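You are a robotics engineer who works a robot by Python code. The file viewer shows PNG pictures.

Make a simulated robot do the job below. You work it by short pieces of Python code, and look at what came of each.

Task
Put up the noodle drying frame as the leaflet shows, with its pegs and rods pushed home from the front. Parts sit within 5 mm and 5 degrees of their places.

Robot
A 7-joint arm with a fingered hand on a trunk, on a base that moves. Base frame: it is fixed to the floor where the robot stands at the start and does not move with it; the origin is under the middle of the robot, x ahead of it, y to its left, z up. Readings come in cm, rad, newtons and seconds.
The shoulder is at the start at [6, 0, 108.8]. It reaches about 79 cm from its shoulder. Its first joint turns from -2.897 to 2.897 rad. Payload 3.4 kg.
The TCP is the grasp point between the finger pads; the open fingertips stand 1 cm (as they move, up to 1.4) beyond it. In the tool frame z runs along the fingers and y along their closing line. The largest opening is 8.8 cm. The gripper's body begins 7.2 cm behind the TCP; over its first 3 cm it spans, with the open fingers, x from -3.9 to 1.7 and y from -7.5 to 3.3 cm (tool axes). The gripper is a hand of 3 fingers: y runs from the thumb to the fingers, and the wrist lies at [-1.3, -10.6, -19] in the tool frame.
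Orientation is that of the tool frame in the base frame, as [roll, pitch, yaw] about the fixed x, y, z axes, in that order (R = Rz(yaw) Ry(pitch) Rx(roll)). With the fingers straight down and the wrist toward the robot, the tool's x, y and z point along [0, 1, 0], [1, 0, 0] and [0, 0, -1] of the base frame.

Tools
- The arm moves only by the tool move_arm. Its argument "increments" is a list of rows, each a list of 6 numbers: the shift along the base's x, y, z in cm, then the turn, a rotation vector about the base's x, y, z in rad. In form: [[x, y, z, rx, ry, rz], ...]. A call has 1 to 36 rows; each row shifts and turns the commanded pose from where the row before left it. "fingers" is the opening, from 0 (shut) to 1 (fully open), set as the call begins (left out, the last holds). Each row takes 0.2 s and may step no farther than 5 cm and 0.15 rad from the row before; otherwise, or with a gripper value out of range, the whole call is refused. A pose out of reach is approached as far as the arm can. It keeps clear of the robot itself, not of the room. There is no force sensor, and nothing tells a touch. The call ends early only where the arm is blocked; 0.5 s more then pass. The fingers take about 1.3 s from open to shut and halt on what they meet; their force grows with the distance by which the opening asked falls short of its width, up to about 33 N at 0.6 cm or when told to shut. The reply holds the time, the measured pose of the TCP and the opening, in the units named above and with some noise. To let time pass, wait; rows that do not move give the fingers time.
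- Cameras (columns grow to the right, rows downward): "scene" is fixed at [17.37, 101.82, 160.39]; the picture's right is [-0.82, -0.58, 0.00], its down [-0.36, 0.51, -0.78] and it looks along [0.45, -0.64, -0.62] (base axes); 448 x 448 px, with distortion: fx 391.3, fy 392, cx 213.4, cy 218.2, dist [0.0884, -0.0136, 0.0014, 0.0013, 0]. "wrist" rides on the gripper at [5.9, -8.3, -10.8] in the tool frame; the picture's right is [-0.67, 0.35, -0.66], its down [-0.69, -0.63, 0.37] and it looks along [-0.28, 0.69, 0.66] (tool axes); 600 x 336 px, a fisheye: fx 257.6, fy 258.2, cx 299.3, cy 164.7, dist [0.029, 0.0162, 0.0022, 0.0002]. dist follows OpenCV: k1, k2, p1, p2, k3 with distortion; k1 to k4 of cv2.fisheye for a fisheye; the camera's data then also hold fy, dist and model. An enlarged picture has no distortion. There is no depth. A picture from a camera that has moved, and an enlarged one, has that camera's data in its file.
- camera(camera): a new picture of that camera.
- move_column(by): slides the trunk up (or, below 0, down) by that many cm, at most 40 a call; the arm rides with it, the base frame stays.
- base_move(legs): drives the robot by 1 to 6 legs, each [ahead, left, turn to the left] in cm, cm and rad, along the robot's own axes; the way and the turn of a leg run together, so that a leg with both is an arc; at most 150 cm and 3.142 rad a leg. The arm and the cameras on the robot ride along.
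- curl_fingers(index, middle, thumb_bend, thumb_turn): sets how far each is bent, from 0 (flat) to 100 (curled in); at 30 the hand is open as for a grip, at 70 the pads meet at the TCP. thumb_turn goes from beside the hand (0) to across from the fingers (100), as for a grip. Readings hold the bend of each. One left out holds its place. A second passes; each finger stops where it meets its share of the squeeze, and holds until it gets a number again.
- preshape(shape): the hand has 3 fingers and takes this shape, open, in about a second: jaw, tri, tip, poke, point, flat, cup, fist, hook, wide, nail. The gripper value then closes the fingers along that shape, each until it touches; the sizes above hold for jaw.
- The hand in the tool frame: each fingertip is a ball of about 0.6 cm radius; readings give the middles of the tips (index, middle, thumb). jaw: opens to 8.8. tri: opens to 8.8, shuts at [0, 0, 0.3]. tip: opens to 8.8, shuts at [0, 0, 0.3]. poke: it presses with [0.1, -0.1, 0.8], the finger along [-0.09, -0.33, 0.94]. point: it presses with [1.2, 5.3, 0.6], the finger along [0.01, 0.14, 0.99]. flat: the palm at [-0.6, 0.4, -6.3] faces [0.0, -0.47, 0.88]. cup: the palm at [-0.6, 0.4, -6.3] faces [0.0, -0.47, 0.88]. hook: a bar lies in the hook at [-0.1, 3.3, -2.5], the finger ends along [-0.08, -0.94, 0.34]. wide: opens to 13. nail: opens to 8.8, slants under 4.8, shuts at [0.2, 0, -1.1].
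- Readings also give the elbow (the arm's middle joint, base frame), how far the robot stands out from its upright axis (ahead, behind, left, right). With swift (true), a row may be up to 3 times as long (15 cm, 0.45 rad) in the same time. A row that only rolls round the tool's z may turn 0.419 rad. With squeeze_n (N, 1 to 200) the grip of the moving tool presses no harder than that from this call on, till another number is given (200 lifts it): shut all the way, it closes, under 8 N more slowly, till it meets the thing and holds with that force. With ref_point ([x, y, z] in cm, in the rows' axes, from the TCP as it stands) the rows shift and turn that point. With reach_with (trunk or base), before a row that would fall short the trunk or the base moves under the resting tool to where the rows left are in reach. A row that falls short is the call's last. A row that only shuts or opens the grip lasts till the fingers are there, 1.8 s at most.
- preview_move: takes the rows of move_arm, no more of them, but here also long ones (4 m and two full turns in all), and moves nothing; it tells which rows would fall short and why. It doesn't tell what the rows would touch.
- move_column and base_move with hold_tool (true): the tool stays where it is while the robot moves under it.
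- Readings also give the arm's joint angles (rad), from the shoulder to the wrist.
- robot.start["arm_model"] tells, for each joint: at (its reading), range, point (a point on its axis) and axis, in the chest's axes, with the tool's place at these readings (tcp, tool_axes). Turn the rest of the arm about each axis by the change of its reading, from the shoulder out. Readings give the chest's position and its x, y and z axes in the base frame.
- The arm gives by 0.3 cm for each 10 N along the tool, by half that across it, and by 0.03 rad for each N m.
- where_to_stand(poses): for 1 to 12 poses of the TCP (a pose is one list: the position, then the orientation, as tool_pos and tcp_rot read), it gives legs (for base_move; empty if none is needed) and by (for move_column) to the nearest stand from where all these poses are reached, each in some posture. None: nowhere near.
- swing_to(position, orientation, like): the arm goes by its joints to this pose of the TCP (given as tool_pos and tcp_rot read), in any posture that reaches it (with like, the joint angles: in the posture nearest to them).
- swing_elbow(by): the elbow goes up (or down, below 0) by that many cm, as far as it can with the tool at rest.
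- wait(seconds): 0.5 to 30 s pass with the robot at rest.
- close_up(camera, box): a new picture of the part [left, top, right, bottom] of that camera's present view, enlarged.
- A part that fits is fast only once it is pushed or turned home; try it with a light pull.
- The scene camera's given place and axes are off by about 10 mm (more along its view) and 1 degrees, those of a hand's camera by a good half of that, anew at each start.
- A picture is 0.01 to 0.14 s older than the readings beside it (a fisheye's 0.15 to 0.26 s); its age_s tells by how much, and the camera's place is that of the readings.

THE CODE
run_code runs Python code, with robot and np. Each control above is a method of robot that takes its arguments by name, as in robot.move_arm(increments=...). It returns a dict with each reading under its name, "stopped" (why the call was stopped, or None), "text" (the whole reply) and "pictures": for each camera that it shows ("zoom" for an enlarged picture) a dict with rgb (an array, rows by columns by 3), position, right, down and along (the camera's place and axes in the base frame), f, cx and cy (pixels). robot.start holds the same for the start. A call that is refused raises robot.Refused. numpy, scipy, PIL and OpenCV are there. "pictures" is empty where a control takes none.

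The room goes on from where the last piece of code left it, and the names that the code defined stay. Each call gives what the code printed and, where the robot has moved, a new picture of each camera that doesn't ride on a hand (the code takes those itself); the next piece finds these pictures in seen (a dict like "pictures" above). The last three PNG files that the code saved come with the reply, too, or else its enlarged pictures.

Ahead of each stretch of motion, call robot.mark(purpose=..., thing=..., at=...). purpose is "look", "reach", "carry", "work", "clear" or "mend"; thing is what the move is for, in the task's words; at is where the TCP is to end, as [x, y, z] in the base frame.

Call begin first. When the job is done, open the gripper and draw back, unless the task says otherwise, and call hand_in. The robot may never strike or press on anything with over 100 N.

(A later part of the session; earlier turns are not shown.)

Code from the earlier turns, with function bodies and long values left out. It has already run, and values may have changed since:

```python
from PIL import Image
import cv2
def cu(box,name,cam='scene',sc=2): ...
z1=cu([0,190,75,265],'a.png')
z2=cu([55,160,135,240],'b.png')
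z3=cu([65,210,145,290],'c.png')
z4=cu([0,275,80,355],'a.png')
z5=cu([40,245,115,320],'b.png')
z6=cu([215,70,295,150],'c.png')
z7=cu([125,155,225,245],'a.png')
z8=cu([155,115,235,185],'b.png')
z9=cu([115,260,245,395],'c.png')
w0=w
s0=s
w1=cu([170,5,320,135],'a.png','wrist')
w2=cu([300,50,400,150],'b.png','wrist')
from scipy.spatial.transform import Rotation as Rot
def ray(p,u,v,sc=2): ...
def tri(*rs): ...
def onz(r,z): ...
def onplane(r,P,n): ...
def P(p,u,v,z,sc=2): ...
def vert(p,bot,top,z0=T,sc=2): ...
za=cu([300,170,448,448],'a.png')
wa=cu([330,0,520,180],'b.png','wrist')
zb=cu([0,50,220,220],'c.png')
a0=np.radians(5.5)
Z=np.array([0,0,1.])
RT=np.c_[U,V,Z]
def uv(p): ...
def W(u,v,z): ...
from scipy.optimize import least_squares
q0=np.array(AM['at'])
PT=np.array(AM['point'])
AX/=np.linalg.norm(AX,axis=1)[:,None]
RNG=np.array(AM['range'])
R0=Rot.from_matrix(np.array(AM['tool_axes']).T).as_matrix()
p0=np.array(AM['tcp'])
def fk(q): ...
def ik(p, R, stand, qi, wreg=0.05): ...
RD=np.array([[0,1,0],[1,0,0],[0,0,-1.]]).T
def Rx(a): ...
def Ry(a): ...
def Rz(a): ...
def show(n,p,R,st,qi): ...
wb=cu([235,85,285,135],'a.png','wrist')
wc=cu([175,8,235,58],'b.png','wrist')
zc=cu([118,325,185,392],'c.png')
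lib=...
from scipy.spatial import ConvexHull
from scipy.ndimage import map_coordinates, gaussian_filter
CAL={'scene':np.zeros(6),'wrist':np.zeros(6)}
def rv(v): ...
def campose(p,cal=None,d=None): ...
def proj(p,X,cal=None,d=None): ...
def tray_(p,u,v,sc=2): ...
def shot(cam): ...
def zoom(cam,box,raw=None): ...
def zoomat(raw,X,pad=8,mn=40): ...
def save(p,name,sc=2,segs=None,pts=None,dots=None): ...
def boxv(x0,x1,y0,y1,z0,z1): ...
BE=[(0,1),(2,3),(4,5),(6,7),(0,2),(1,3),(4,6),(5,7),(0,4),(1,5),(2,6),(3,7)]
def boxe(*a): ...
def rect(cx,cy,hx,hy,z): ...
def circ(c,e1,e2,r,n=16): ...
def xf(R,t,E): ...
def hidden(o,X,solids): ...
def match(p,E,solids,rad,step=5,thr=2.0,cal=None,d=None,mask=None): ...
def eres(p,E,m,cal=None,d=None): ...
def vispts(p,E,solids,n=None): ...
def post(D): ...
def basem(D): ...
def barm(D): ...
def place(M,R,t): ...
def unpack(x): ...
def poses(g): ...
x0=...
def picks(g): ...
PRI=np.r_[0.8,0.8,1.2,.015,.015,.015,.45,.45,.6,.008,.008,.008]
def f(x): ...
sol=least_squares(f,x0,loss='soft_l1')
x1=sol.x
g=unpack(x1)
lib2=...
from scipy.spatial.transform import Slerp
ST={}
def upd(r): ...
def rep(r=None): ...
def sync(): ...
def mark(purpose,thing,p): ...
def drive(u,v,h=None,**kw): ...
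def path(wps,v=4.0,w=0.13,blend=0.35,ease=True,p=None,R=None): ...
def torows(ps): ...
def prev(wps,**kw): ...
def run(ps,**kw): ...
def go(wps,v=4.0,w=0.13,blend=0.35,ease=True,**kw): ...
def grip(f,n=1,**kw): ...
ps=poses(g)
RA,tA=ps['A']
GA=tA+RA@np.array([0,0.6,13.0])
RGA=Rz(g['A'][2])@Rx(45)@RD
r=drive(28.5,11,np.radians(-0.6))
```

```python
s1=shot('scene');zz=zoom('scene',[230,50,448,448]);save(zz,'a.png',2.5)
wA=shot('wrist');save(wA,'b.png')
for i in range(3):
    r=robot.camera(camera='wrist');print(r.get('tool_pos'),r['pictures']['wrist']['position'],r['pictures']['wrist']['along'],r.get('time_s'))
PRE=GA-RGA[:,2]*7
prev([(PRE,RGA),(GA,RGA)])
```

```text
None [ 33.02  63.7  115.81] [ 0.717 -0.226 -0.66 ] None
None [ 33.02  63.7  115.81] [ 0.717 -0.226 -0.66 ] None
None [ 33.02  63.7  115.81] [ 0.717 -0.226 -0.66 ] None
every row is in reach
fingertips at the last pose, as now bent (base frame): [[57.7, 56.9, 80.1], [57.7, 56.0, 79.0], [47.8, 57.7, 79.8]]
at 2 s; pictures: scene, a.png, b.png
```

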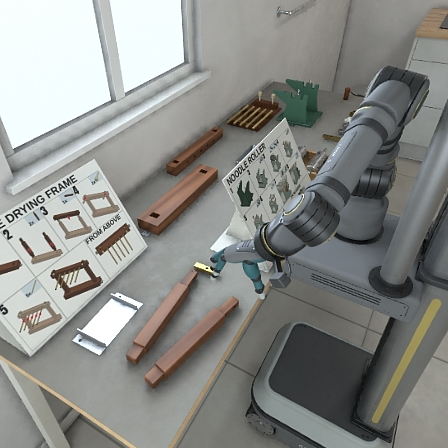

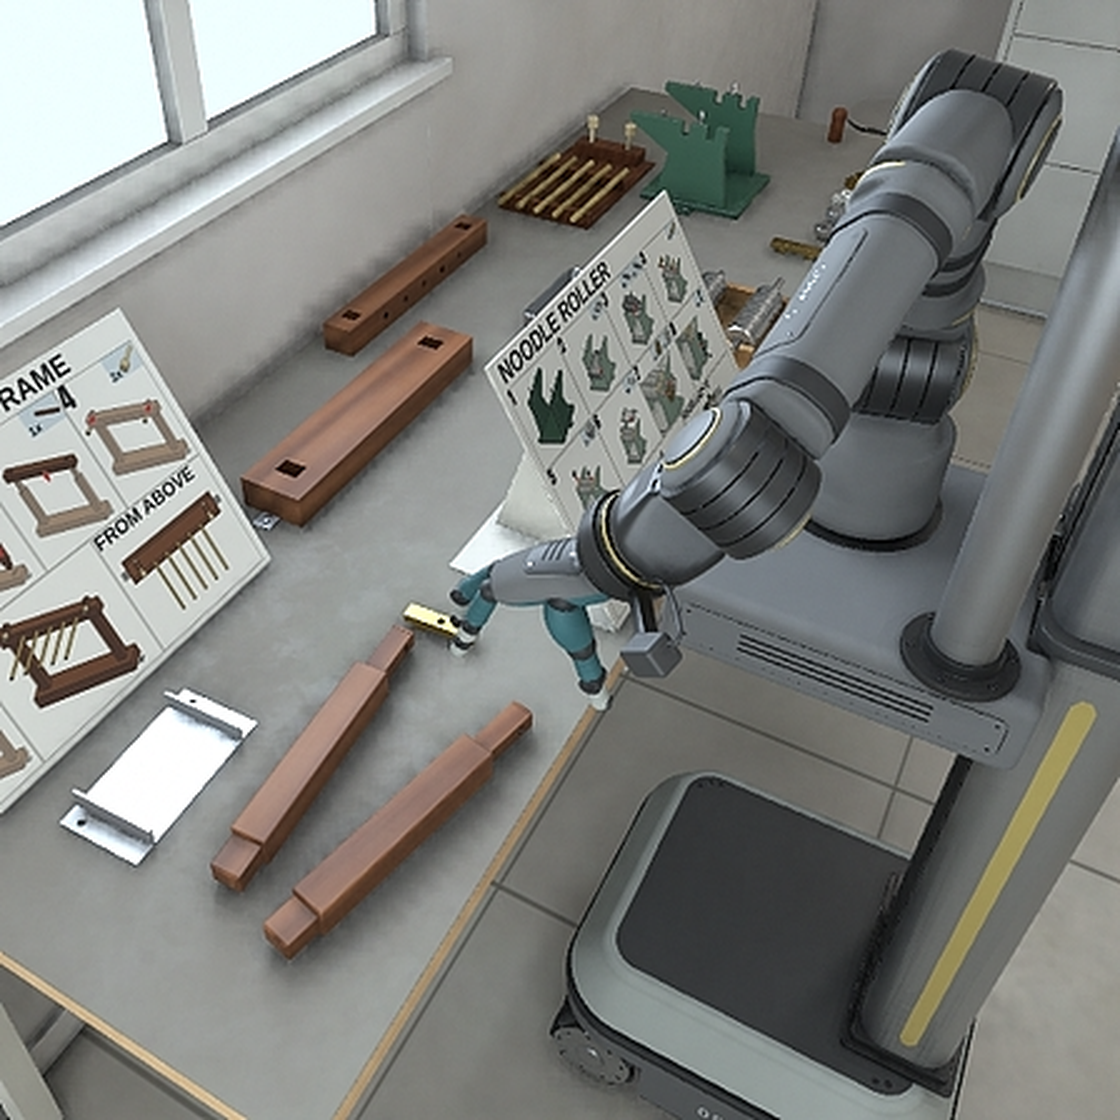

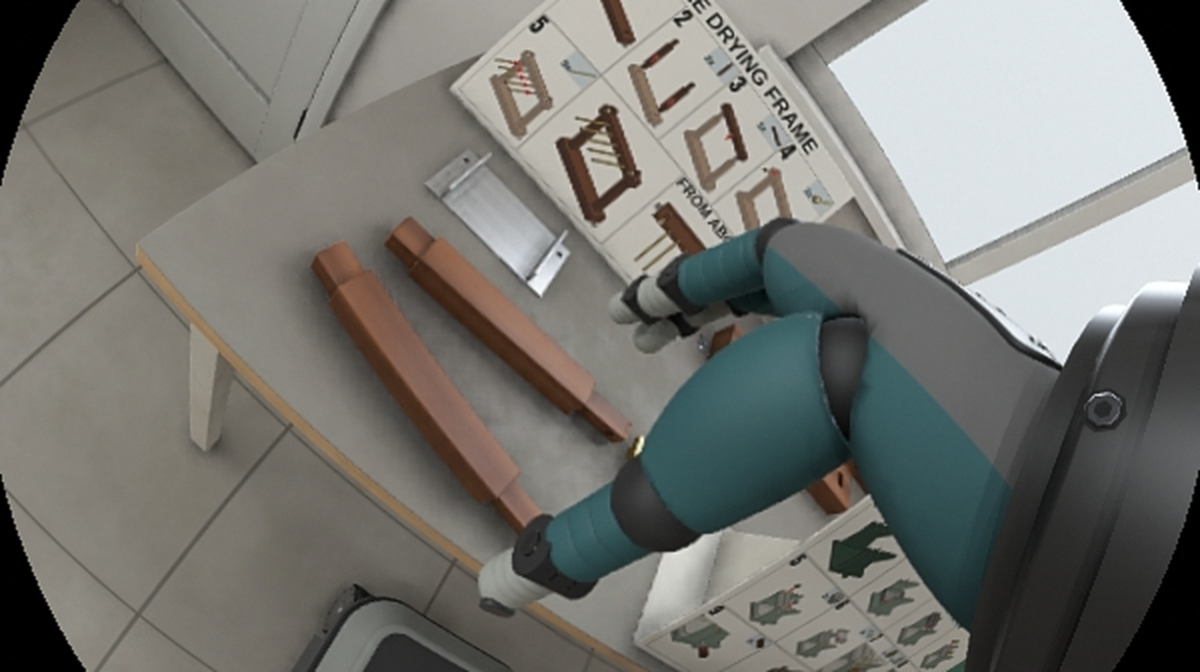

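```python
ps=poses(g)
def ends(R,t,z0,z1): return xf(R,t,boxv(-1.6,1.6,-1.6,1.6,z0,z1))
wA1=zoomat(wA,np.r_[ends(*ps['A'],-3.5,4),ends(*ps['B'],-3.5,4)])
wA2=zoomat(wA,np.r_[ends(*ps['A'],16,24),ends(*ps['B'],16,26.5)])
OBS=[(z9,['A','B']),(zc,['A','B']),(z7,['base','bar']),(z8,['base','bar']),(w1,['A','B']),(wb,['A','B']),(wc,['A','B']),(w2,['base']),(wA1,['A','B']),(wA2,['A','B'])]
def models(g):
    ps=poses(g);Mp=post(g['PD'])
    return dict(A=place(Mp,*ps['A']),B=place(Mp,*ps['B']),base=place(basem(g['BD']),*ps['base']),bar=place(barm(g['RD']),*ps['bar']))
def ba(x,rads):
    for rad in rads:
        g=unpack(x);CAL['scene']=g['cs'];CAL['wrist']=g['cw'];M=models(g);sol_=sum([M[k][1] for k in M],[])
        ms=[(p,k,match(p,M[k][0],sol_,rad*max(1,p['f']/1500),step=7)) for p,ks in OBS for k in ks]
        def f(x):
            g=unpack(x);M=models(g)
            return np.concatenate([eres(p,M[k][0],m,g['cs'] if p['cam']=='scene' else g['cw'])/max(1,p['f']/1500) for p,k,m in ms]+[x[:12]/PRI*1.5,(x[12:]-x0[12:])/20])
        s=least_squares(f,x,loss='cauchy',f_scale=1.0,max_nfev=15);x=s.x;print(rad,len(s.fun),np.median(abs(s.fun)))
    g=unpack(x);CAL['scene']=g['cs'];CAL['wrist']=g['cw']
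    return x,g
x2,g=ba(x1,[8,4,2.5])
for k in g: print(k,g[k])
M=models(g);sol_=sum([M[k][1] for k in M],[])
for p,n in((wA1,'a.png'),(wA2,'b.png'),(z7,'c.png')):
    save(p,n,1.5 if p['cam']=='wrist' else 2,pts=vispts(p,np.concatenate([M[k][0] for k in M]),sol_))
# shelf by motion stereo
b0=np.r_[uv([0.18,-0.01,0])[:2],0.001-a0];b1=ST['base']
def inrob(r,b):
    Rr=Rot.from_euler('z',-b[2]).as_matrix();return Rr@(r[0]-np.r_[b[:2],0]),Rr@r[1]
X,e=tri(inrob(tray_(za,868,366),b0),inrob(tray_(zz,738,637,2.5),b1));print('vent',X,e)
for q in [(1020,768),(1050,690),(690,650),(690,600)]: print(onplane(inrob(tray_(zz,*q,2.5),b1),X,np.array([0,1.,0])))
print(onplane(inrob(tray_(za,760,350),b0),X,np.array([0,1.,0])))
```

```text
8 3862 0.3405388503093607
4 3975 0.33310304731436624
2.5 3932 0.30748928004003095
cs [ 1.121 -0.049  0.479 -0.003 -0.003  0.009]
cw [ 0.017  0.017 -0.039 -0.003  0.009 -0.008]
T 78.09539816487235
A [ 60.168  64.268 -12.453]
B [67.665 61.867  2.903]
base [92.017  7.25  -0.473]
bar [104.715 -23.83   -0.391]
PD [ 1.634 20.008  1.384  0.991  3.286  1.08   0.884  6.265  4.456  0.44 ]
BD [ 4.007 19.115  3.986 15.114  1.451  1.05 ]
RD [ 2.218 18.67   4.006 15.155  1.139  0.953  5.06   2.009  0.514]
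vent [10.393 18.425 89.034] [0.01, 0.01]
[-12.987  18.425  86.544]
[-12.52   18.425  95.519]
[14.264 18.425 85.325]
[14.999 18.425 91.195]
[17.238 18.425 86.535]
at 2 s; pictures: a.png, b.png, c.png
```

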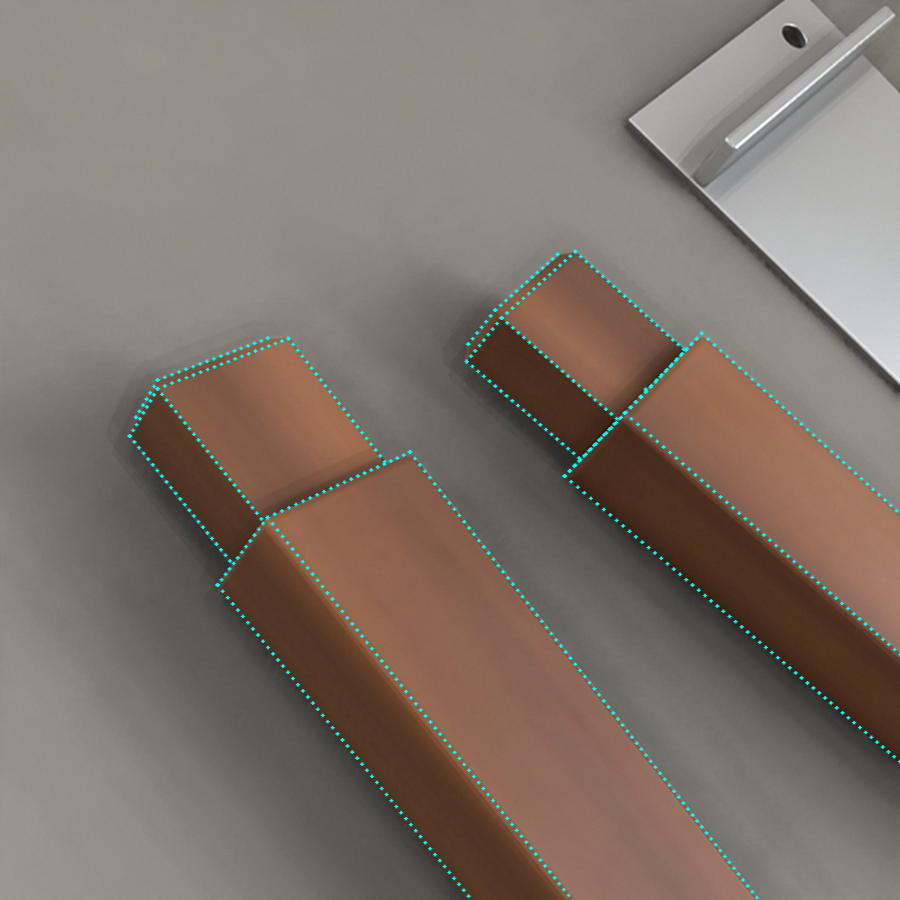

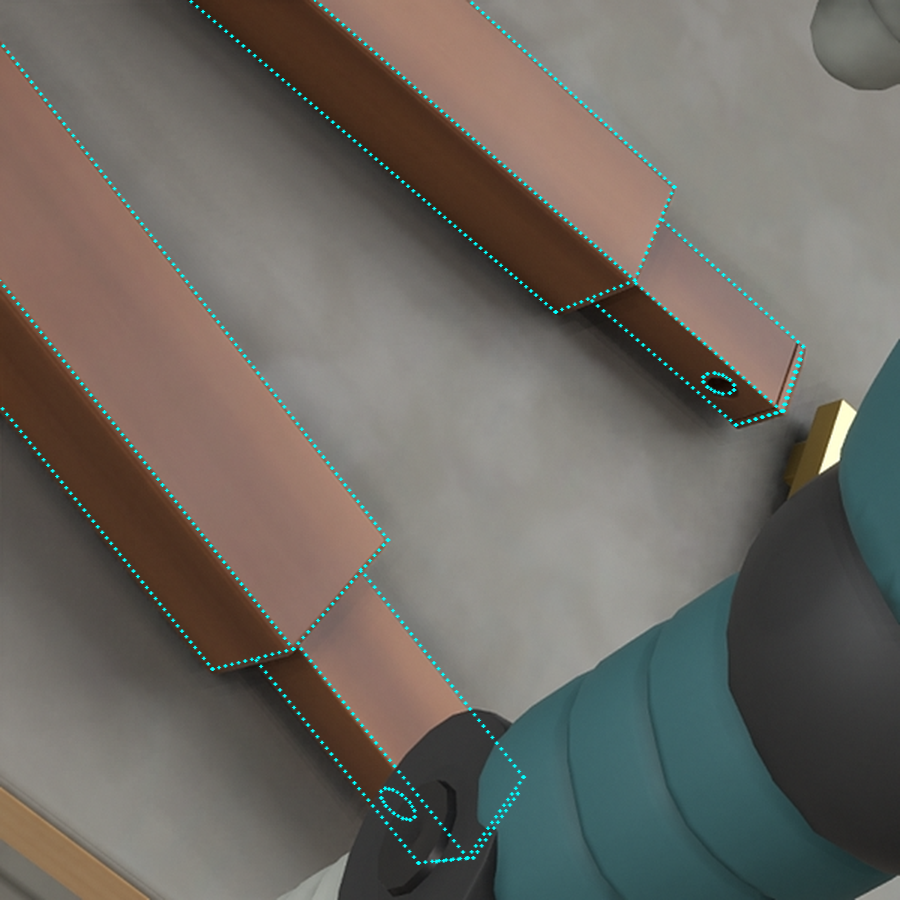

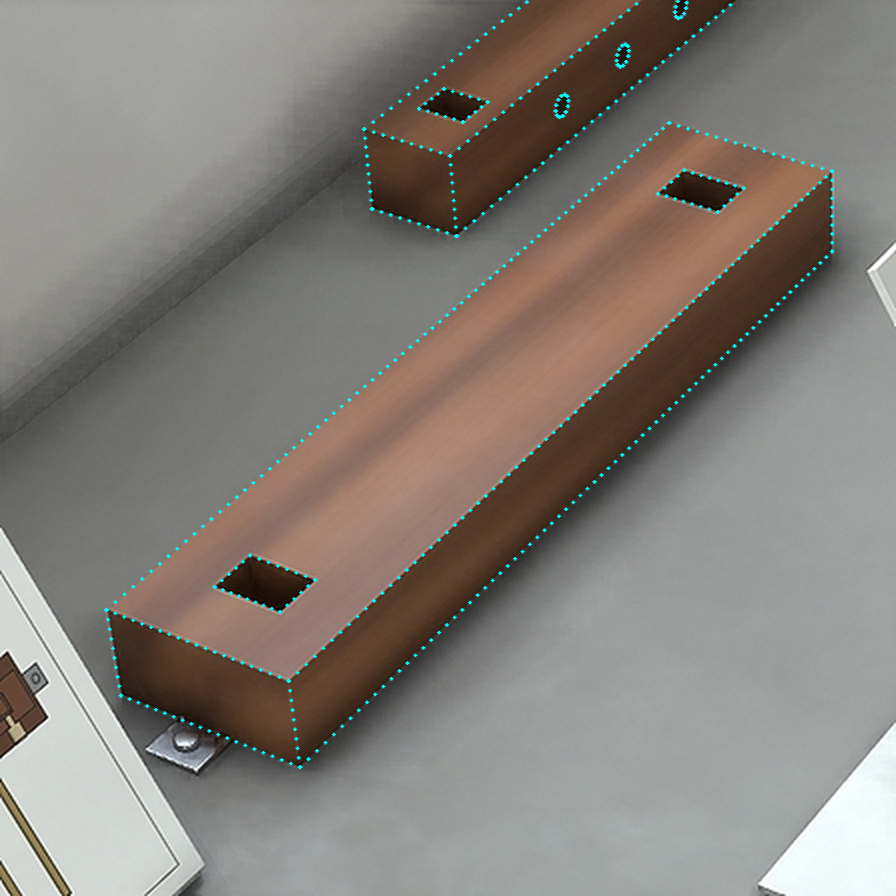

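```python
ps=poses(g);RA,tA=ps['A']
GA=tA+RA@np.array([0,0.6,13.0]);RGA=Rz(g['A'][2])@Rx(45)@RD
mark('reach','post',GA)
r=go([(GA+[0,0,6],RGA)],fingers=0.72)
print(r['fingertips'],r['bend'])
wB=shot('wrist');save(wB,'a.png')
wB1=zoomat(wB,np.r_[ends(*ps['A'],-3.5,4)]);wB2=zoomat(wB,np.r_[ends(*ps['B'],-3.5,8)]);wB3=zoomat(wB,np.r_[ends(*ps['B'],8,26)])
M=models(g);sol_=sum([M[k][1] for k in M],[])
save(wB1,'b.png',1.5,pts=vispts(wB1,np.concatenate([M[k][0] for k in M]),sol_))
```

```text
t=6.7 stop=None tcp=[57.27 51.38 86.64] w=6.49 q=[-0.06  1.42  1.21  2.24 -2.63  1.5   3.  ] elbow=[ 60.  15. 111.] base=[28.399 11.25  -0.013] chestz=108.3 err=[-0.1  -0.2   0.31] rot=[-0.12 -0.16  0.19]
[[0.45, 3.71, 0.34], [-0.91, 3.72, 0.32], [0.07, -4.0, 0.25]] [41.0, 41.0, 40.0, 99.0]
at 7 s; pictures: scene, a.png, b.png
```

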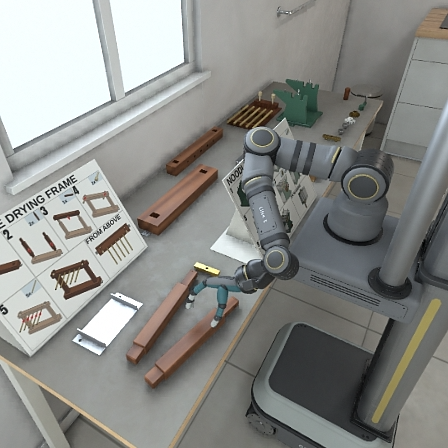

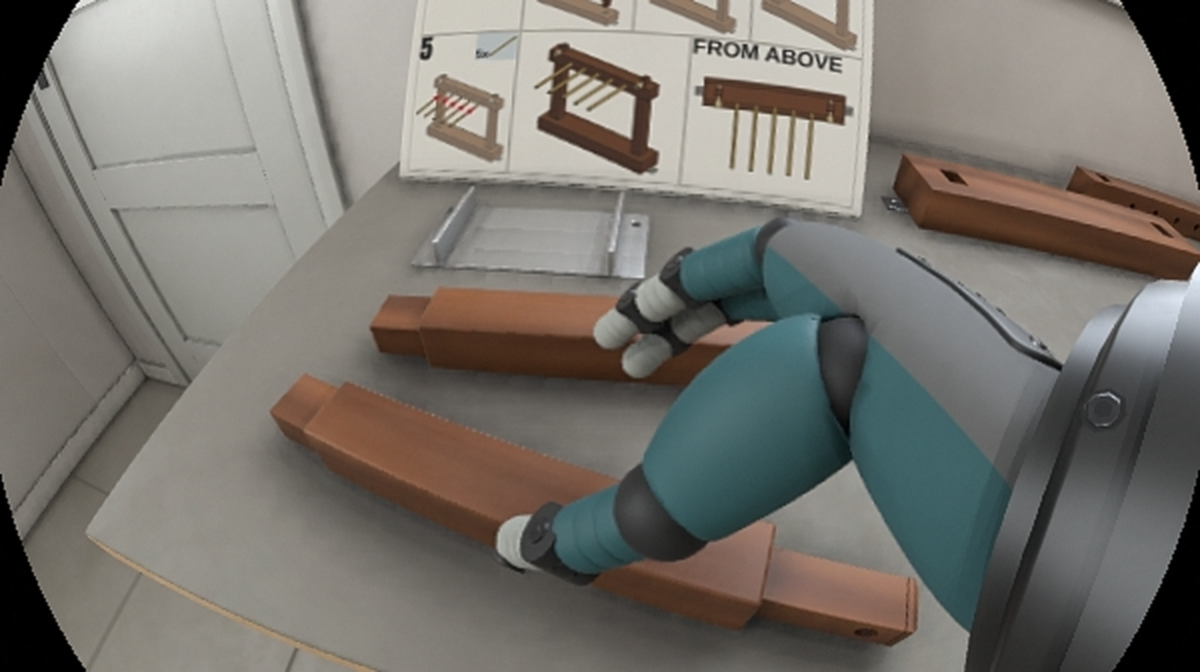

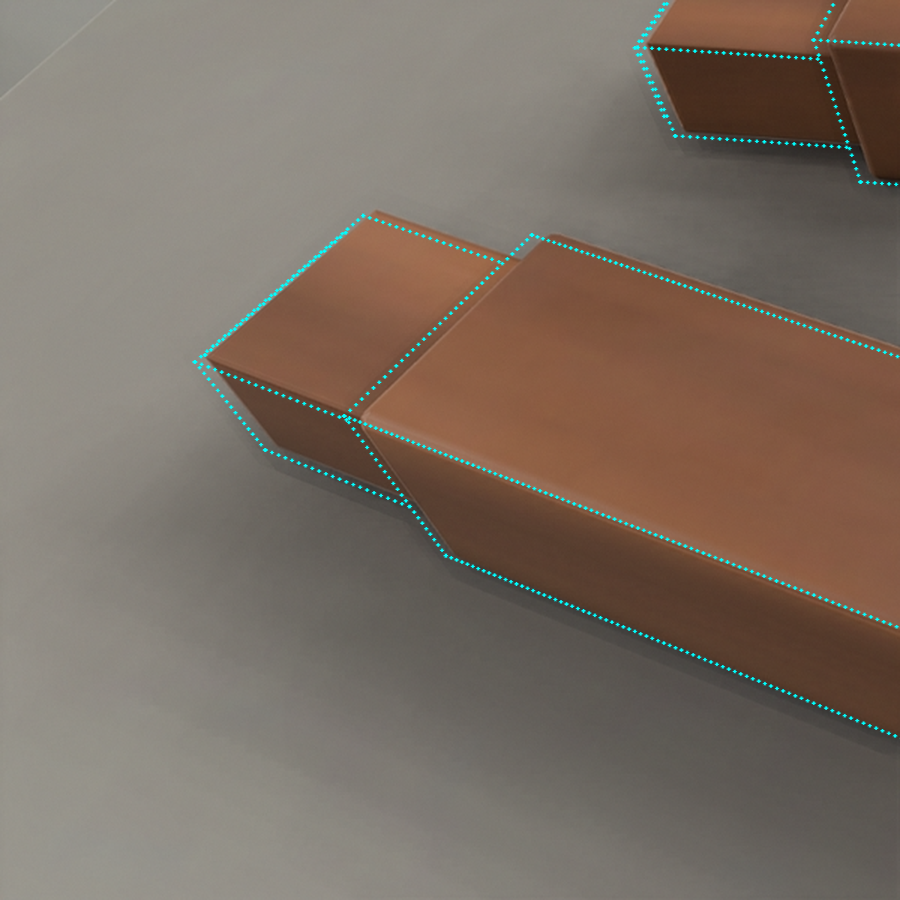

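```python
s2=shot('scene')
za2=zoom('scene',[200,90,340,290]);save(za2,'a.png',2)
def swivel(pts):
    S,E,Wr=pts[1],pts[3],pts[5];n=(Wr-S)/np.linalg.norm(Wr-S);up=Z-n*(n@Z);up/=np.linalg.norm(up);e=E-S
    return np.arctan2(e@np.cross(up,n),e@up)   # + = elbow to the left
def iks(p,R,stand,phi,qi,lim=False):
    Rc=Rot.from_euler('z',stand[2]).as_matrix();c=np.array([stand[0],stand[1],stand[3]])
    pl=Rc.T@(np.array(p)-c);Rl=Rc.T@R
    def f(q):
        pp,RR,pts=fk(q)
        return np.r_[pp-pl,20*Rot.from_matrix(RR@Rl.T).as_rotvec(),10*((swivel(pts)-phi+np.pi)%(2*np.pi)-np.pi)]
    s=least_squares(f,qi,method='lm');q=(s.x+np.pi)%(2*np.pi)-np.pi
    return q,np.linalg.norm(s.fun),fk(q)[2]@Rc.T+c
def stand(): return np.r_[ST['base'],ST['r']['chest position'][2]]
def inlim(q): return bool(np.all(q>=RNG[:,0]-1e-3)&np.all(q<=RNG[:,1]+1e-3))
def flipw(q):
    q=q.copy();q[4]+=np.pi;q[5]*=-1;q[6]+=np.pi;return (q+np.pi)%(2*np.pi)-np.pi
def manifold(p,R,st,q,phis):
    for ph in phis:
        q,e,pts=iks(p,R,st,np.radians(ph),q);qq=flipw(q)
        print(ph,'e%.1f'%e,q.round(2),inlim(q),'| flip',qq[4:].round(2),inlim(qq),'elbow',pts[3].round(0),'wrist',pts[5].round(0))
pts=fk(ST['q'])[2];print(np.degrees(swivel(pts)))
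print('now');manifold(ST['cp'],RGA,stand(),ST['q'],range(-80,101,20))
print('grasp');manifold(GA,RGA,stand(),ST['q'],range(-80,101,20))
```

```text
-74.93360109354069
now
-80 e0.0 [-0.05  1.51  1.23  2.22 -2.68  1.53  2.95] True | flip [ 0.46 -1.53 -0.19] True elbow [ 60.  15. 109.] wrist [44. 40. 99.]
-60 e0.0 [-0.19  1.2   1.09  2.22 -2.51  1.38 -3.09] False | flip [ 0.63 -1.38  0.05] True elbow [ 58.  18. 116.] wrist [44. 40. 99.]
-40 e0.0 [-0.4   0.93  0.87  2.22 -2.38  1.2  -2.86] True | flip [ 0.76 -1.2   0.28] True elbow [ 54.  22. 122.] wrist [44. 40. 99.]
-20 e0.0 [-0.75  0.71  0.52  2.22 -2.28  0.99 -2.63] True | flip [ 0.86 -0.99  0.51] True elbow [ 48.  25. 126.] wrist [44. 40. 99.]
0 e0.0 [-1.27  0.62 -0.    2.22 -2.24  0.76 -2.4 ] True | flip [ 0.9  -0.76  0.75] True elbow [ 40.  28. 128.] wrist [44. 40. 99.]
20 e0.0 [-1.79  0.71 -0.53  2.22 -2.28  0.54 -2.1 ] True | flip [ 0.86 -0.54  1.05] True elbow [ 32.  30. 126.] wrist [44. 40. 99.]
40 e0.0 [-2.14  0.93 -0.88  2.22 -2.54  0.34 -1.59] True | flip [ 0.6  -0.34  1.55] True elbow [ 25.  31. 122.] wrist [44. 40. 99.]
60 e0.0 [-2.35  1.2  -1.09  2.22  3.01  0.27 -0.62] False | flip [-0.13 -0.27  2.52] True elbow [ 19.  31. 116.] wrist [44. 40. 99.]
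80 e0.0 [-2.48  1.51 -1.23  2.22  2.42  0.4   0.2 ] True | flip [-0.72 -0.4  -2.94] True elbow [ 16.  30. 109.] wrist [44. 40. 99.]
100 e0.0 [-2.58  1.83 -1.33  2.22  2.25  0.61  0.62] True | flip [-0.89 -0.61 -2.52] True elbow [ 15.  27. 101.] wrist [44. 40. 99.]
grasp
-80 e0.0 [-0.11  1.6   1.07  2.12 -2.82  1.49  3.04] False | flip [ 0.32 -1.49 -0.11] True elbow [ 60.  17. 106.] wrist [44. 40. 93.]
-60 e0.0 [-0.29  1.32  0.92  2.12 -2.65  1.38 -2.99] True | flip [ 0.49 -1.38  0.15] True elbow [ 59.  21. 113.] wrist [44. 40. 93.]
-40 e0.0 [-0.53  1.09  0.7   2.12 -2.51  1.23 -2.74] True | flip [ 0.63 -1.23  0.4 ] True elbow [ 55.  25. 118.] wrist [44. 40. 93.]
-20 e0.0 [-0.86  0.92  0.39  2.12 -2.4   1.05 -2.5 ] True | flip [ 0.74 -1.05  0.64] True elbow [ 49.  29. 122.] wrist [44. 40. 93.]
0 e0.0 [-1.27  0.85 -0.    2.12 -2.33  0.85 -2.26] True | flip [ 0.81 -0.85  0.88] True elbow [ 41.  32. 123.] wrist [44. 40. 93.]
20 e0.0 [-1.68  0.92 -0.39  2.12 -2.34  0.65 -1.97] True | flip [ 0.81 -0.65  1.17] True elbow [ 34.  34. 122.] wrist [44. 40. 93.]
40 e0.0 [-2.01  1.09 -0.7   2.12 -2.47  0.45 -1.58] True | flip [ 0.67 -0.45  1.56] True elbow [ 27.  34. 118.] wrist [44. 40. 93.]
60 e0.0 [-2.25  1.32 -0.92  2.12 -2.88  0.32 -0.91] False | flip [ 0.26 -0.32  2.24] True elbow [ 21.  33. 113.] wrist [44. 40. 93.]
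80 e0.0 [-2.42  1.6  -1.07  2.12  2.76  0.34 -0.02] True | flip [-0.38 -0.34  3.12] False elbow [ 17.  31. 106.] wrist [44. 40. 93.]
100 e0.0 [-2.56  1.89 -1.18  2.12  2.42  0.49  0.58] True | flip [-0.72 -0.49 -2.56] True elbow [16. 27. 99.] wrist [44. 40. 93.]
at 7 s; pictures: a.png
```

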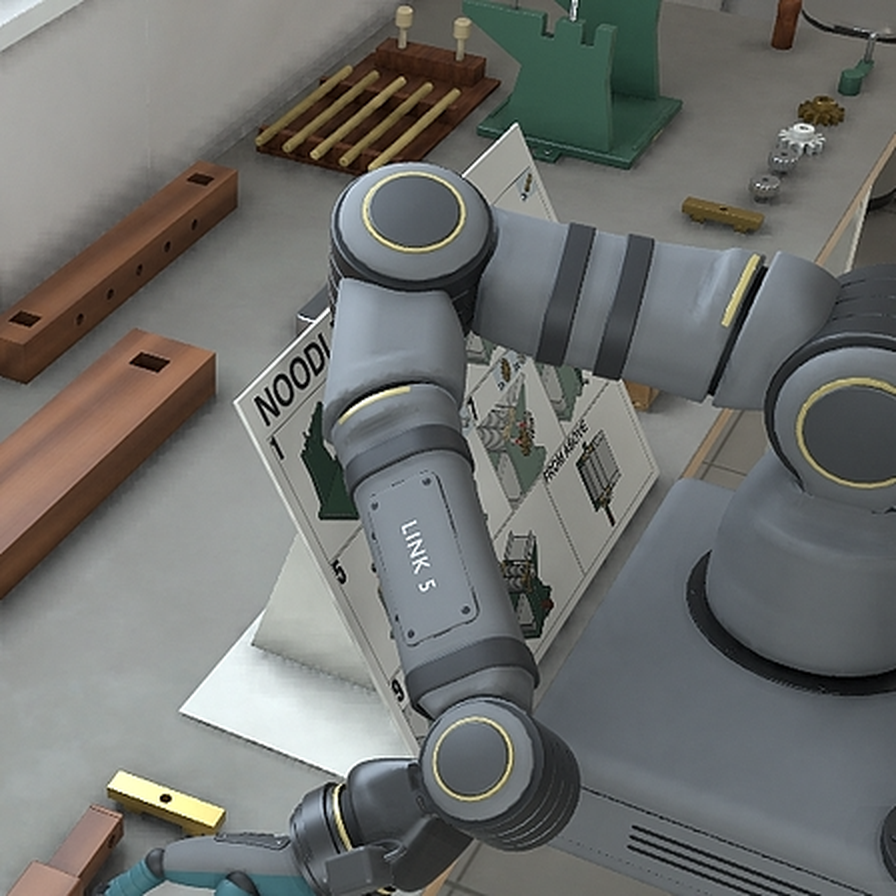

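```python
T=g['T']
lt=tri(tray_(s0,667,541,3),tray_(w0,821,170,2))[0];print('leaflet top corner',lt,(proj(za2,lt)+.5)*2-.5,'seen 233,402')
for n,q in dict(l1=(803,815),l2=(952,590),f1=(441,742),f2=(90,1070),e1=(510,1340),e2=(808,850),e3=(1147,302),b1=(820,245),b2=(380,590)).items(): print(n,onz(tray_(s0,*q,3),T))
print(onz(tray_(s0,855,353,3),lt[2]),tri(tray_(s0,283,478,3),tray_(w0,775,37,2))[0],tri(tray_(zb,43,666),tray_(wa,122,76))[0])
lib3='''
def sdbox(X,c,h,R=np.eye(3)):
    q=abs((X-np.array(c))@R)-np.array(h);return np.linalg.norm(np.maximum(q,0),axis=1)+np.minimum(q.max(1),0)
def slab(p0,p1,v0,v1,th=0.4):
    p0=np.array(p0);p1=np.array(p1);d=p1-p0;L=np.linalg.norm(d);d=d/L
    R=np.array([[d[1],0,d[0]],[0,1,0],[-d[0],0,d[1]]]);m=(p0+p1)/2
    return ([m[0],(v0+v1)/2,m[1]],[th,(v1-v0)/2,L/2],R)
def bx(u0,u1,v0,v1,z0,z1): return ([(u0+u1)/2,(v0+v1)/2,(z0+z1)/2],[(u1-u0)/2,(v1-v0)/2,(z1-z0)/2],np.eye(3))
HANDP=np.array([[0.5,3,0.3,.7],[-0.9,3,0.3,.7],[0,-3,0.3,.7],[0.7,4,-2,.9],[-1.2,4,-2,.9],[0,-3.6,-2.3,1.0],[0.9,3.3,-4.5,1.1],[-1.3,3.3,-4.5,1.1],[0,-3.6,-5,1.3],[-0.3,1.5,-7.5,2.0],[-2.2,0,-8.8,1.7],[-0.3,-3,-8.5,2.0],[-2.2,-4,-9,1.7],[-1.3,-3.5,-10.2,3.0],[-1.3,-5.5,-12.3,4.2],[-1.3,-8,-15.5,4.6],[6.2,-9.2,-11.7,2.4],[3.5,-8,-13,2]])
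def spheres(q,st):
    p,R,pts=fk(q);Rc=Rot.from_euler('z',st[2]).as_matrix();c=np.array([st[0],st[1],st[3]])
    pts=pts@Rc.T+c;p=Rc@p+c;R=Rc@R;S=[];N=[]
    for t in(0.3,0.55,0.8): S.append(np.r_[pts[1]*(1-t)+pts[3]*t,5.5]);N.append('upper')
    S.append(np.r_[pts[3],7.0]);N.append('elbow')
    for t in(0,.2,.4,.6,.8): S.append(np.r_[pts[4]*(1-t)+pts[5]*t,4.6]);N.append('fore')
    S.append(np.r_[pts[5],6.2]);N.append('wrist')
    for i,h in enumerate(HANDP): S.append(np.r_[p+R@h[:3],h[3]]);N.append('tip' if i<3 else 'finger' if i<9 else 'cam' if i>15 else 'hand')
    return np.array(S),N,p,R
def clear(q,st,held=None,skip=(),env=None):
    S,N,p,R=spheres(q,st)
    if held is not None: S=np.r_[S,np.c_[held[:,:3]@R.T+p,held[:,3]]];N=N+['held']*len(held)
    out=[]
    for k,b in (env or ENV).items():
        if k in skip: continue
        d=sdbox(S[:,:3],*b)-S[:,3];i=d.argmin();out.append((round(float(d[i]),1),k,N[i]))
    return sorted(out)
def swingcheck(qa,qb,st,held=None,skip=(),n=12,verbose=True):
    worst=[]
    for t in np.linspace(0,1,n+1):
        q=qa*(1-t)+qb*t;c=clear(q,st,held,skip);S,N,p,R=spheres(q,st);worst.append(c[0])
        if verbose: print('%.2f'%t,p.round(1),'z',R[:,2].round(2),c[:2])
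    return min(worst)
'''
open('lib3.py','w').write(lib3);exec(lib3)
```

```text
leaflet top corner [ 66.508  24.275 104.7  ] [[234.773 400.767]] seen 233,402
l1 [51.906 23.902 78.095]
l2 [ 51.11  -18.241  78.095]
f1 [88.238 32.454 78.095]
f2 [89.345 74.618 78.095]
e1 [50.377 74.797 78.095]
e2 [49.772 27.717 78.095]
e3 [  49.185 -114.929   78.095]
b1 [ 109.257 -115.961   78.095]
b2 [110.842  14.543  78.095]
[ 66.242 -18.053 104.7  ] [102.889  32.021 104.451] [109.396  53.232 105.425]
at 7 s; pictures: none, as the robot has not moved
```

```python
ENV=dict(table=bx(49.3,111,-116,75,T-3,T),wall=bx(111,130,-200,200,0,250),sill=bx(108.5,115,-44,54,102.5,105.6),
 rleaf=slab((51.6,T),(66.6,104.7),-18.5,24.3),rback=bx(62,71,-18,24,T,T+9),fleaf=slab((88.3,T),(103.2,104.5),32,75),base=bx(88,96,-12,26.5,T,T+4),
 postB=bx(66,70.5,35.5,65,T,T+3.3),postA=bx(53,62.5,38,68,T,T+3.3),bar=bx(102.4,107,-42.6,-5,T,T+4),roller=bx(70,89,-89,-70,T,T+17))
st=stand()
print(clear(ST['q'],st)[:4])
qn=ST['q'].copy()
for ph in (0,20,40,55):
    q,e,pts=iks(ST['cp'],RGA,st,np.radians(ph),np.array([-1.79,0.71,-0.53,2.22,0.86,-0.54,1.05]))
    print(ph,q.round(2),swingcheck(qn,q,st,verbose=(ph in(0,40))))
ps=poses(g);Rb,tb=ps['base'];mL=tb+Rb@[0,g['BD'][3],4];mR=tb+Rb@[0,-g['BD'][3],4];print(mL,mR)
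qg=np.array([-0.44,0.98,-0.88,1.4,0.03,0.23,-0.18])
print('mR');manifold(mR+[0,0.6,13],Rx(-45)@RD,st,qg,range(-40,61,20))
print('mR+');manifold(mR+[0,0.6,18],Rx(-45)@RD,st,qg,range(-40,61,20))
print('mL');manifold(mL+[0,0.6,13],Rx(-45)@RD,st,qg,range(-40,61,20))
```

```text
[(1.6, 'rleaf', 'elbow'), (3.8, 'postA', 'tip'), (6.5, 'postB', 'tip'), (7.1, 'table', 'tip')]
0.00 [57.6 51.  86.8] z [ 0.15  0.69 -0.71] [(1.6, 'rleaf', 'elbow'), (3.8, 'postA', 'tip')]
0.08 [51.1 48.1 79.4] z [-0.11  0.42 -0.9 ] [(-2.2, 'postA', 'finger'), (-0.5, 'table', 'tip')]
0.17 [45.1 43.5 74.7] z [-0.33  0.14 -0.93] [(-1.6, 'table', 'finger'), (1.9, 'postA', 'hand')]
0.25 [40.  39.  72.5] z [-0.51 -0.08 -0.85] [(2.1, 'table', 'hand'), (5.8, 'postA', 'hand')]
0.33 [35.8 36.  72.1] z [-0.66 -0.19 -0.73] [(5.4, 'table', 'hand'), (8.8, 'rleaf', 'elbow')]
0.42 [32.9 35.1 72.4] z [-0.76 -0.19 -0.62] [(7.7, 'table', 'hand'), (10.4, 'postA', 'hand')]
0.50 [31.4 36.4 72.8] z [-0.82 -0.1  -0.56] [(8.3, 'table', 'hand'), (10.0, 'postA', 'wrist')]
0.58 [31.8 39.5 73.1] z [-0.83  0.04 -0.56] [(8.1, 'table', 'hand'), (9.7, 'postA', 'wrist')]
0.67 [34.3 43.5 73.6] z [-0.77  0.22 -0.6 ] [(6.3, 'table', 'hand'), (9.1, 'postA', 'hand')]
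0.75 [38.8 47.6 74.8] z [-0.64  0.4  -0.66] [(2.7, 'table', 'hand'), (6.4, 'postA', 'hand')]
0.83 [44.7 50.8 77.3] z [-0.43  0.56 -0.71] [(-0.9, 'table', 'finger'), (1.9, 'postA', 'hand')]
0.92 [51.2 52.3 81.3] z [-0.16  0.67 -0.73] [(-1.6, 'postA', 'tip'), (0.9, 'table', 'tip')]
1.00 [57.4 51.6 86.3] z [ 0.15  0.69 -0.71] [(3.4, 'postA', 'tip'), (6.4, 'postB', 'tip')]
0 [-1.27  0.62 -0.    2.22  0.9  -0.76  0.75] (-2.2, 'postA', 'finger')
20 [-1.79  0.71 -0.53  2.22  0.86 -0.54  1.05] (-2.3, 'postA', 'finger')
0.00 [57.6 51.  86.8] z [ 0.15  0.69 -0.71] [(1.6, 'rleaf', 'elbow'), (3.8, 'postA', 'tip')]
0.08 [49.6 46.9 77. ] z [-0.1   0.39 -0.91] [(-2.1, 'table', 'tip'), (-1.5, 'postA', 'finger')]
0.17 [43.6 39.7 70.5] z [-0.27  0.05 -0.96] [(0.2, 'table', 'hand'), (4.0, 'postA', 'hand')]
0.25 [40.1 31.9 67.3] z [-0.37 -0.24 -0.9 ] [(3.3, 'table', 'hand'), (6.9, 'rleaf', 'elbow')]
0.33 [38.5 25.3 66.3] z [-0.43 -0.43 -0.79] [(5.0, 'table', 'hand'), (8.3, 'rleaf', 'hand')]
0.42 [38.3 21.1 66.4] z [-0.48 -0.51 -0.72] [(5.1, 'table', 'hand'), (8.0, 'rleaf', 'hand')]
0.50 [39.2 19.6 66.5] z [-0.51 -0.49 -0.71] [(4.1, 'table', 'hand'), (6.6, 'rleaf', 'hand')]
0.58 [41.2 20.7 66.4] z [-0.5  -0.41 -0.77] [(2.5, 'table', 'hand'), (5.0, 'rleaf', 'hand')]
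0.67 [44.2 24.4 66.4] z [-0.43 -0.26 -0.86] [(0.2, 'table', 'hand'), (3.5, 'rleaf', 'hand')]
0.75 [48.  30.2 67.6] z [-0.32 -0.05 -0.95] [(-2.4, 'table', 'hand'), (3.2, 'rleaf', 'hand')]
0.83 [51.9 37.5 71.1] z [-0.16  0.19 -0.97] [(-2.1, 'table', 'hand'), (0.7, 'postA', 'hand')]
0.92 [55.3 45.1 77.3] z [ 0.    0.46 -0.89] [(-2.1, 'postA', 'finger'), (-1.9, 'table', 'tip')]
1.00 [57.4 51.6 86.3] z [ 0.15  0.69 -0.71] [(3.4, 'postA', 'tip'), (6.4, 'postB', 'tip')]
40 [-2.14  0.93 -0.88  2.22  0.6  -0.34  1.55] (-2.4, 'table', 'hand')
55 [-2.3   1.13 -1.04  2.22  0.08 -0.27  2.24] (-3.3, 'table', 'hand')
[92.142 22.363 82.095] [91.892 -7.864 82.095]
mR
-40 e0.0 [ 0.71  0.97  0.89  1.46 -1.95  0.93  0.72] True | flip [ 1.19 -0.93 -2.43] True elbow [ 53.  -2. 121.] wrist [ 81.   5. 109.]
-20 e0.0 [ 0.46  0.81  0.49  1.46 -1.73  0.73  0.79] True | flip [ 1.42 -0.73 -2.35] True elbow [ 54.   3. 124.] wrist [ 81.   5. 109.]
0 e0.0 [ 0.11  0.74 -0.    1.46 -1.45  0.51  0.8 ] True | flip [ 1.69 -0.51 -2.34] True elbow [ 55.   9. 125.] wrist [ 81.   5. 109.]
20 e0.0 [-0.24  0.81 -0.49  1.46 -1.02  0.31  0.62] True | flip [ 2.12 -0.31 -2.52] True elbow [ 55.  14. 124.] wrist [ 81.   5. 109.]
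40 e0.0 [-0.49  0.97 -0.9   1.46 -0.    0.2  -0.13] True | flip [ 3.14 -0.2   3.01] False elbow [ 56.  19. 121.] wrist [ 81.   5. 109.]
60 e0.0 [-0.63  1.19 -1.21  1.46  1.01  0.31 -0.89] True | flip [-2.13 -0.31  2.25] True elbow [ 56.  23. 117.] wrist [ 81.   5. 109.]
mR+
-40 e0.0 [ 0.74  0.89  0.96  1.44 -1.83  0.95  0.59] True | flip [ 1.31 -0.95 -2.55] True elbow [ 52.  -2. 123.] wrist [ 81.   5. 114.]
-20 e0.0 [ 0.49  0.72  0.54  1.44 -1.58  0.75  0.63] True | flip [ 1.56 -0.75 -2.51] True elbow [ 52.   3. 126.] wrist [ 81.   5. 114.]
0 e0.0 [ 0.11  0.65 -0.    1.44 -1.26  0.54  0.57] True | flip [ 1.88 -0.54 -2.57] True elbow [ 53.   9. 127.] wrist [ 81.   5. 114.]
20 e0.0 [-0.27  0.72 -0.54  1.44 -0.74  0.36  0.31] True | flip [ 2.4  -0.36 -2.83] True elbow [ 54.  14. 126.] wrist [ 81.   5. 114.]
40 e0.0 [-0.52  0.89 -0.96  1.44  0.14  0.29 -0.33] True | flip [-3.   -0.29  2.81] False elbow [ 55.  19. 123.] wrist [ 81.   5. 114.]
60 e0.0 [-0.65  1.11 -1.28  1.44  0.93  0.4  -0.86] True | flip [-2.21 -0.4   2.28] True elbow [ 56.  22. 119.] wrist [ 81.   5. 114.]
mL
-40 e0.0 [-0.1   1.13  0.79  1.04 -1.75  1.37  0.81] True | flip [ 1.39 -1.37 -2.33] True elbow [ 59.  16. 117.] wrist [ 82.  35. 109.]
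-20 e0.0 [-0.28  1.02  0.41  1.04 -1.44  1.21  0.81] True | flip [ 1.7  -1.21 -2.33] True elbow [ 57.  19. 119.] wrist [ 82.  35. 109.]
0 e0.0 [-0.49  0.99 -0.    1.04 -1.11  1.06  0.76] True | flip [ 2.03 -1.06 -2.38] True elbow [ 55.  22. 120.] wrist [ 82.  35. 109.]
20 e0.0 [-0.71  1.02 -0.41  1.04 -0.73  0.93  0.65] True | flip [ 2.41 -0.93 -2.49] True elbow [ 54.  25. 119.] wrist [ 82.  35. 109.]
40 e0.0 [-0.88  1.13 -0.79  1.04 -0.31  0.85  0.47] True | flip [ 2.83 -0.85 -2.67] True elbow [ 52.  28. 117.] wrist [ 82.  35. 109.]
60 e0.0 [-1.    1.28 -1.13  1.04  0.14  0.84  0.26] True | flip [-3.   -0.84 -2.88] False elbow [ 51.  30. 114.] wrist [ 82.  35. 109.]
at 7 s; pictures: none, as the robot has not moved
```

```python
def jac(q):
    R=np.eye(3);t=np.zeros(3);P_=[];A_=[]
    for i in range(7):
        P_.append(R@PT[i]+t);A_.append(R@AX[i])
        Ri=rv(AX[i]*(q[i]-q0[i]));t=R@(PT[i]-Ri@PT[i])+t;R=R@Ri
    p=R@p0+t;A_=np.array(A_);return p,R@R0,np.r_[np.cross(A_,p-np.array(P_)).T/100,A_.T]
def track(q,ps_,st,wq=np.ones(7),sub=1,kn=0.,qrest=None,lam=1e-4,its=30):
    Rc=Rot.from_euler('z',st[2]).as_matrix();c=np.array([st[0],st[1],st[3]]);out=[];q=q.copy()
    for p,R in ps_:
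        pl=Rc.T@(p-c);Rl=Rc.T@R
        for it in range(its):
            pp,RR,J=jac(q);e=np.r_[(pl-pp)/100,Rot.from_matrix(Rl@RR.T).as_rotvec()]
            if np.linalg.norm(e)<1e-4 and it>0: break
            w_=wq.copy()
            for _ in range(3):
                Jp=(w_[:,None]*J.T)@np.linalg.inv(J@(w_[:,None]*J.T)+lam*np.eye(6));dq=Jp@e
                if kn and it==0: dq+=(np.eye(7)-Jp@J)@(kn*(qrest-q))
                dq*=min(1,0.1/(abs(dq).max()+1e-9))
                hit=(q+dq>RNG[:,1])|(q+dq<RNG[:,0])
                if not hit.any(): break
                w_[hit]=1e-6
            q=np.clip(q+dq,RNG[:,0],RNG[:,1])
        out.append((q.copy(),np.linalg.norm(e)))
    return out
ps0=path([(GA+[0,0,6],RGA)],p=np.array([47.34,54.39,105.]),R=Rz(-0.6)@RD)
st0=np.r_[ST['base'],108.8]
for q,e in track(q0,ps0,st0): print(q.round(2),round(e,4),np.degrees(swivel(fk(q)[2])).round(0),clear(q,st0)[0])
print(ST['q'])
```

```text
[-1.81  0.34 -0.35  1.69 -0.6   1.1   1.79] 0.0 7.0 (21.2, 'postA', 'tip')
[-1.82  0.32 -0.39  1.84 -0.69  0.92  1.96] 0.0 7.0 (18.3, 'postA', 'tip')
[-1.84  0.32 -0.44  1.96 -0.81  0.74  2.18] 0.0 8.0 (15.5, 'postA', 'tip')
[-1.89  0.37 -0.53  2.07 -0.99  0.57  2.47] 0.0 10.0 (12.7, 'postA', 'tip')
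[-1.98  0.47 -0.67  2.15 -1.27  0.4   2.9 ] 0.0001 16.0 (9.9, 'postA', 'tip')
[-2.38  0.97 -1.14  2.2  -0.93 -0.06  3.  ] 0.0001 49.0 (7.2, 'postA', 'tip')
[-2.42  1.28 -1.17  2.22 -0.58 -0.27  3.  ] 0.0 66.0 (4.4, 'postA', 'tip')
[-2.42  1.37 -1.15  2.22 -0.48 -0.32  3.  ] 0.0 71.0 (3.4, 'postA', 'tip')
[-0.056  1.419  1.206  2.244 -2.634  1.497  3.005]
at 7 s; pictures: none, as the robot has not moved
```

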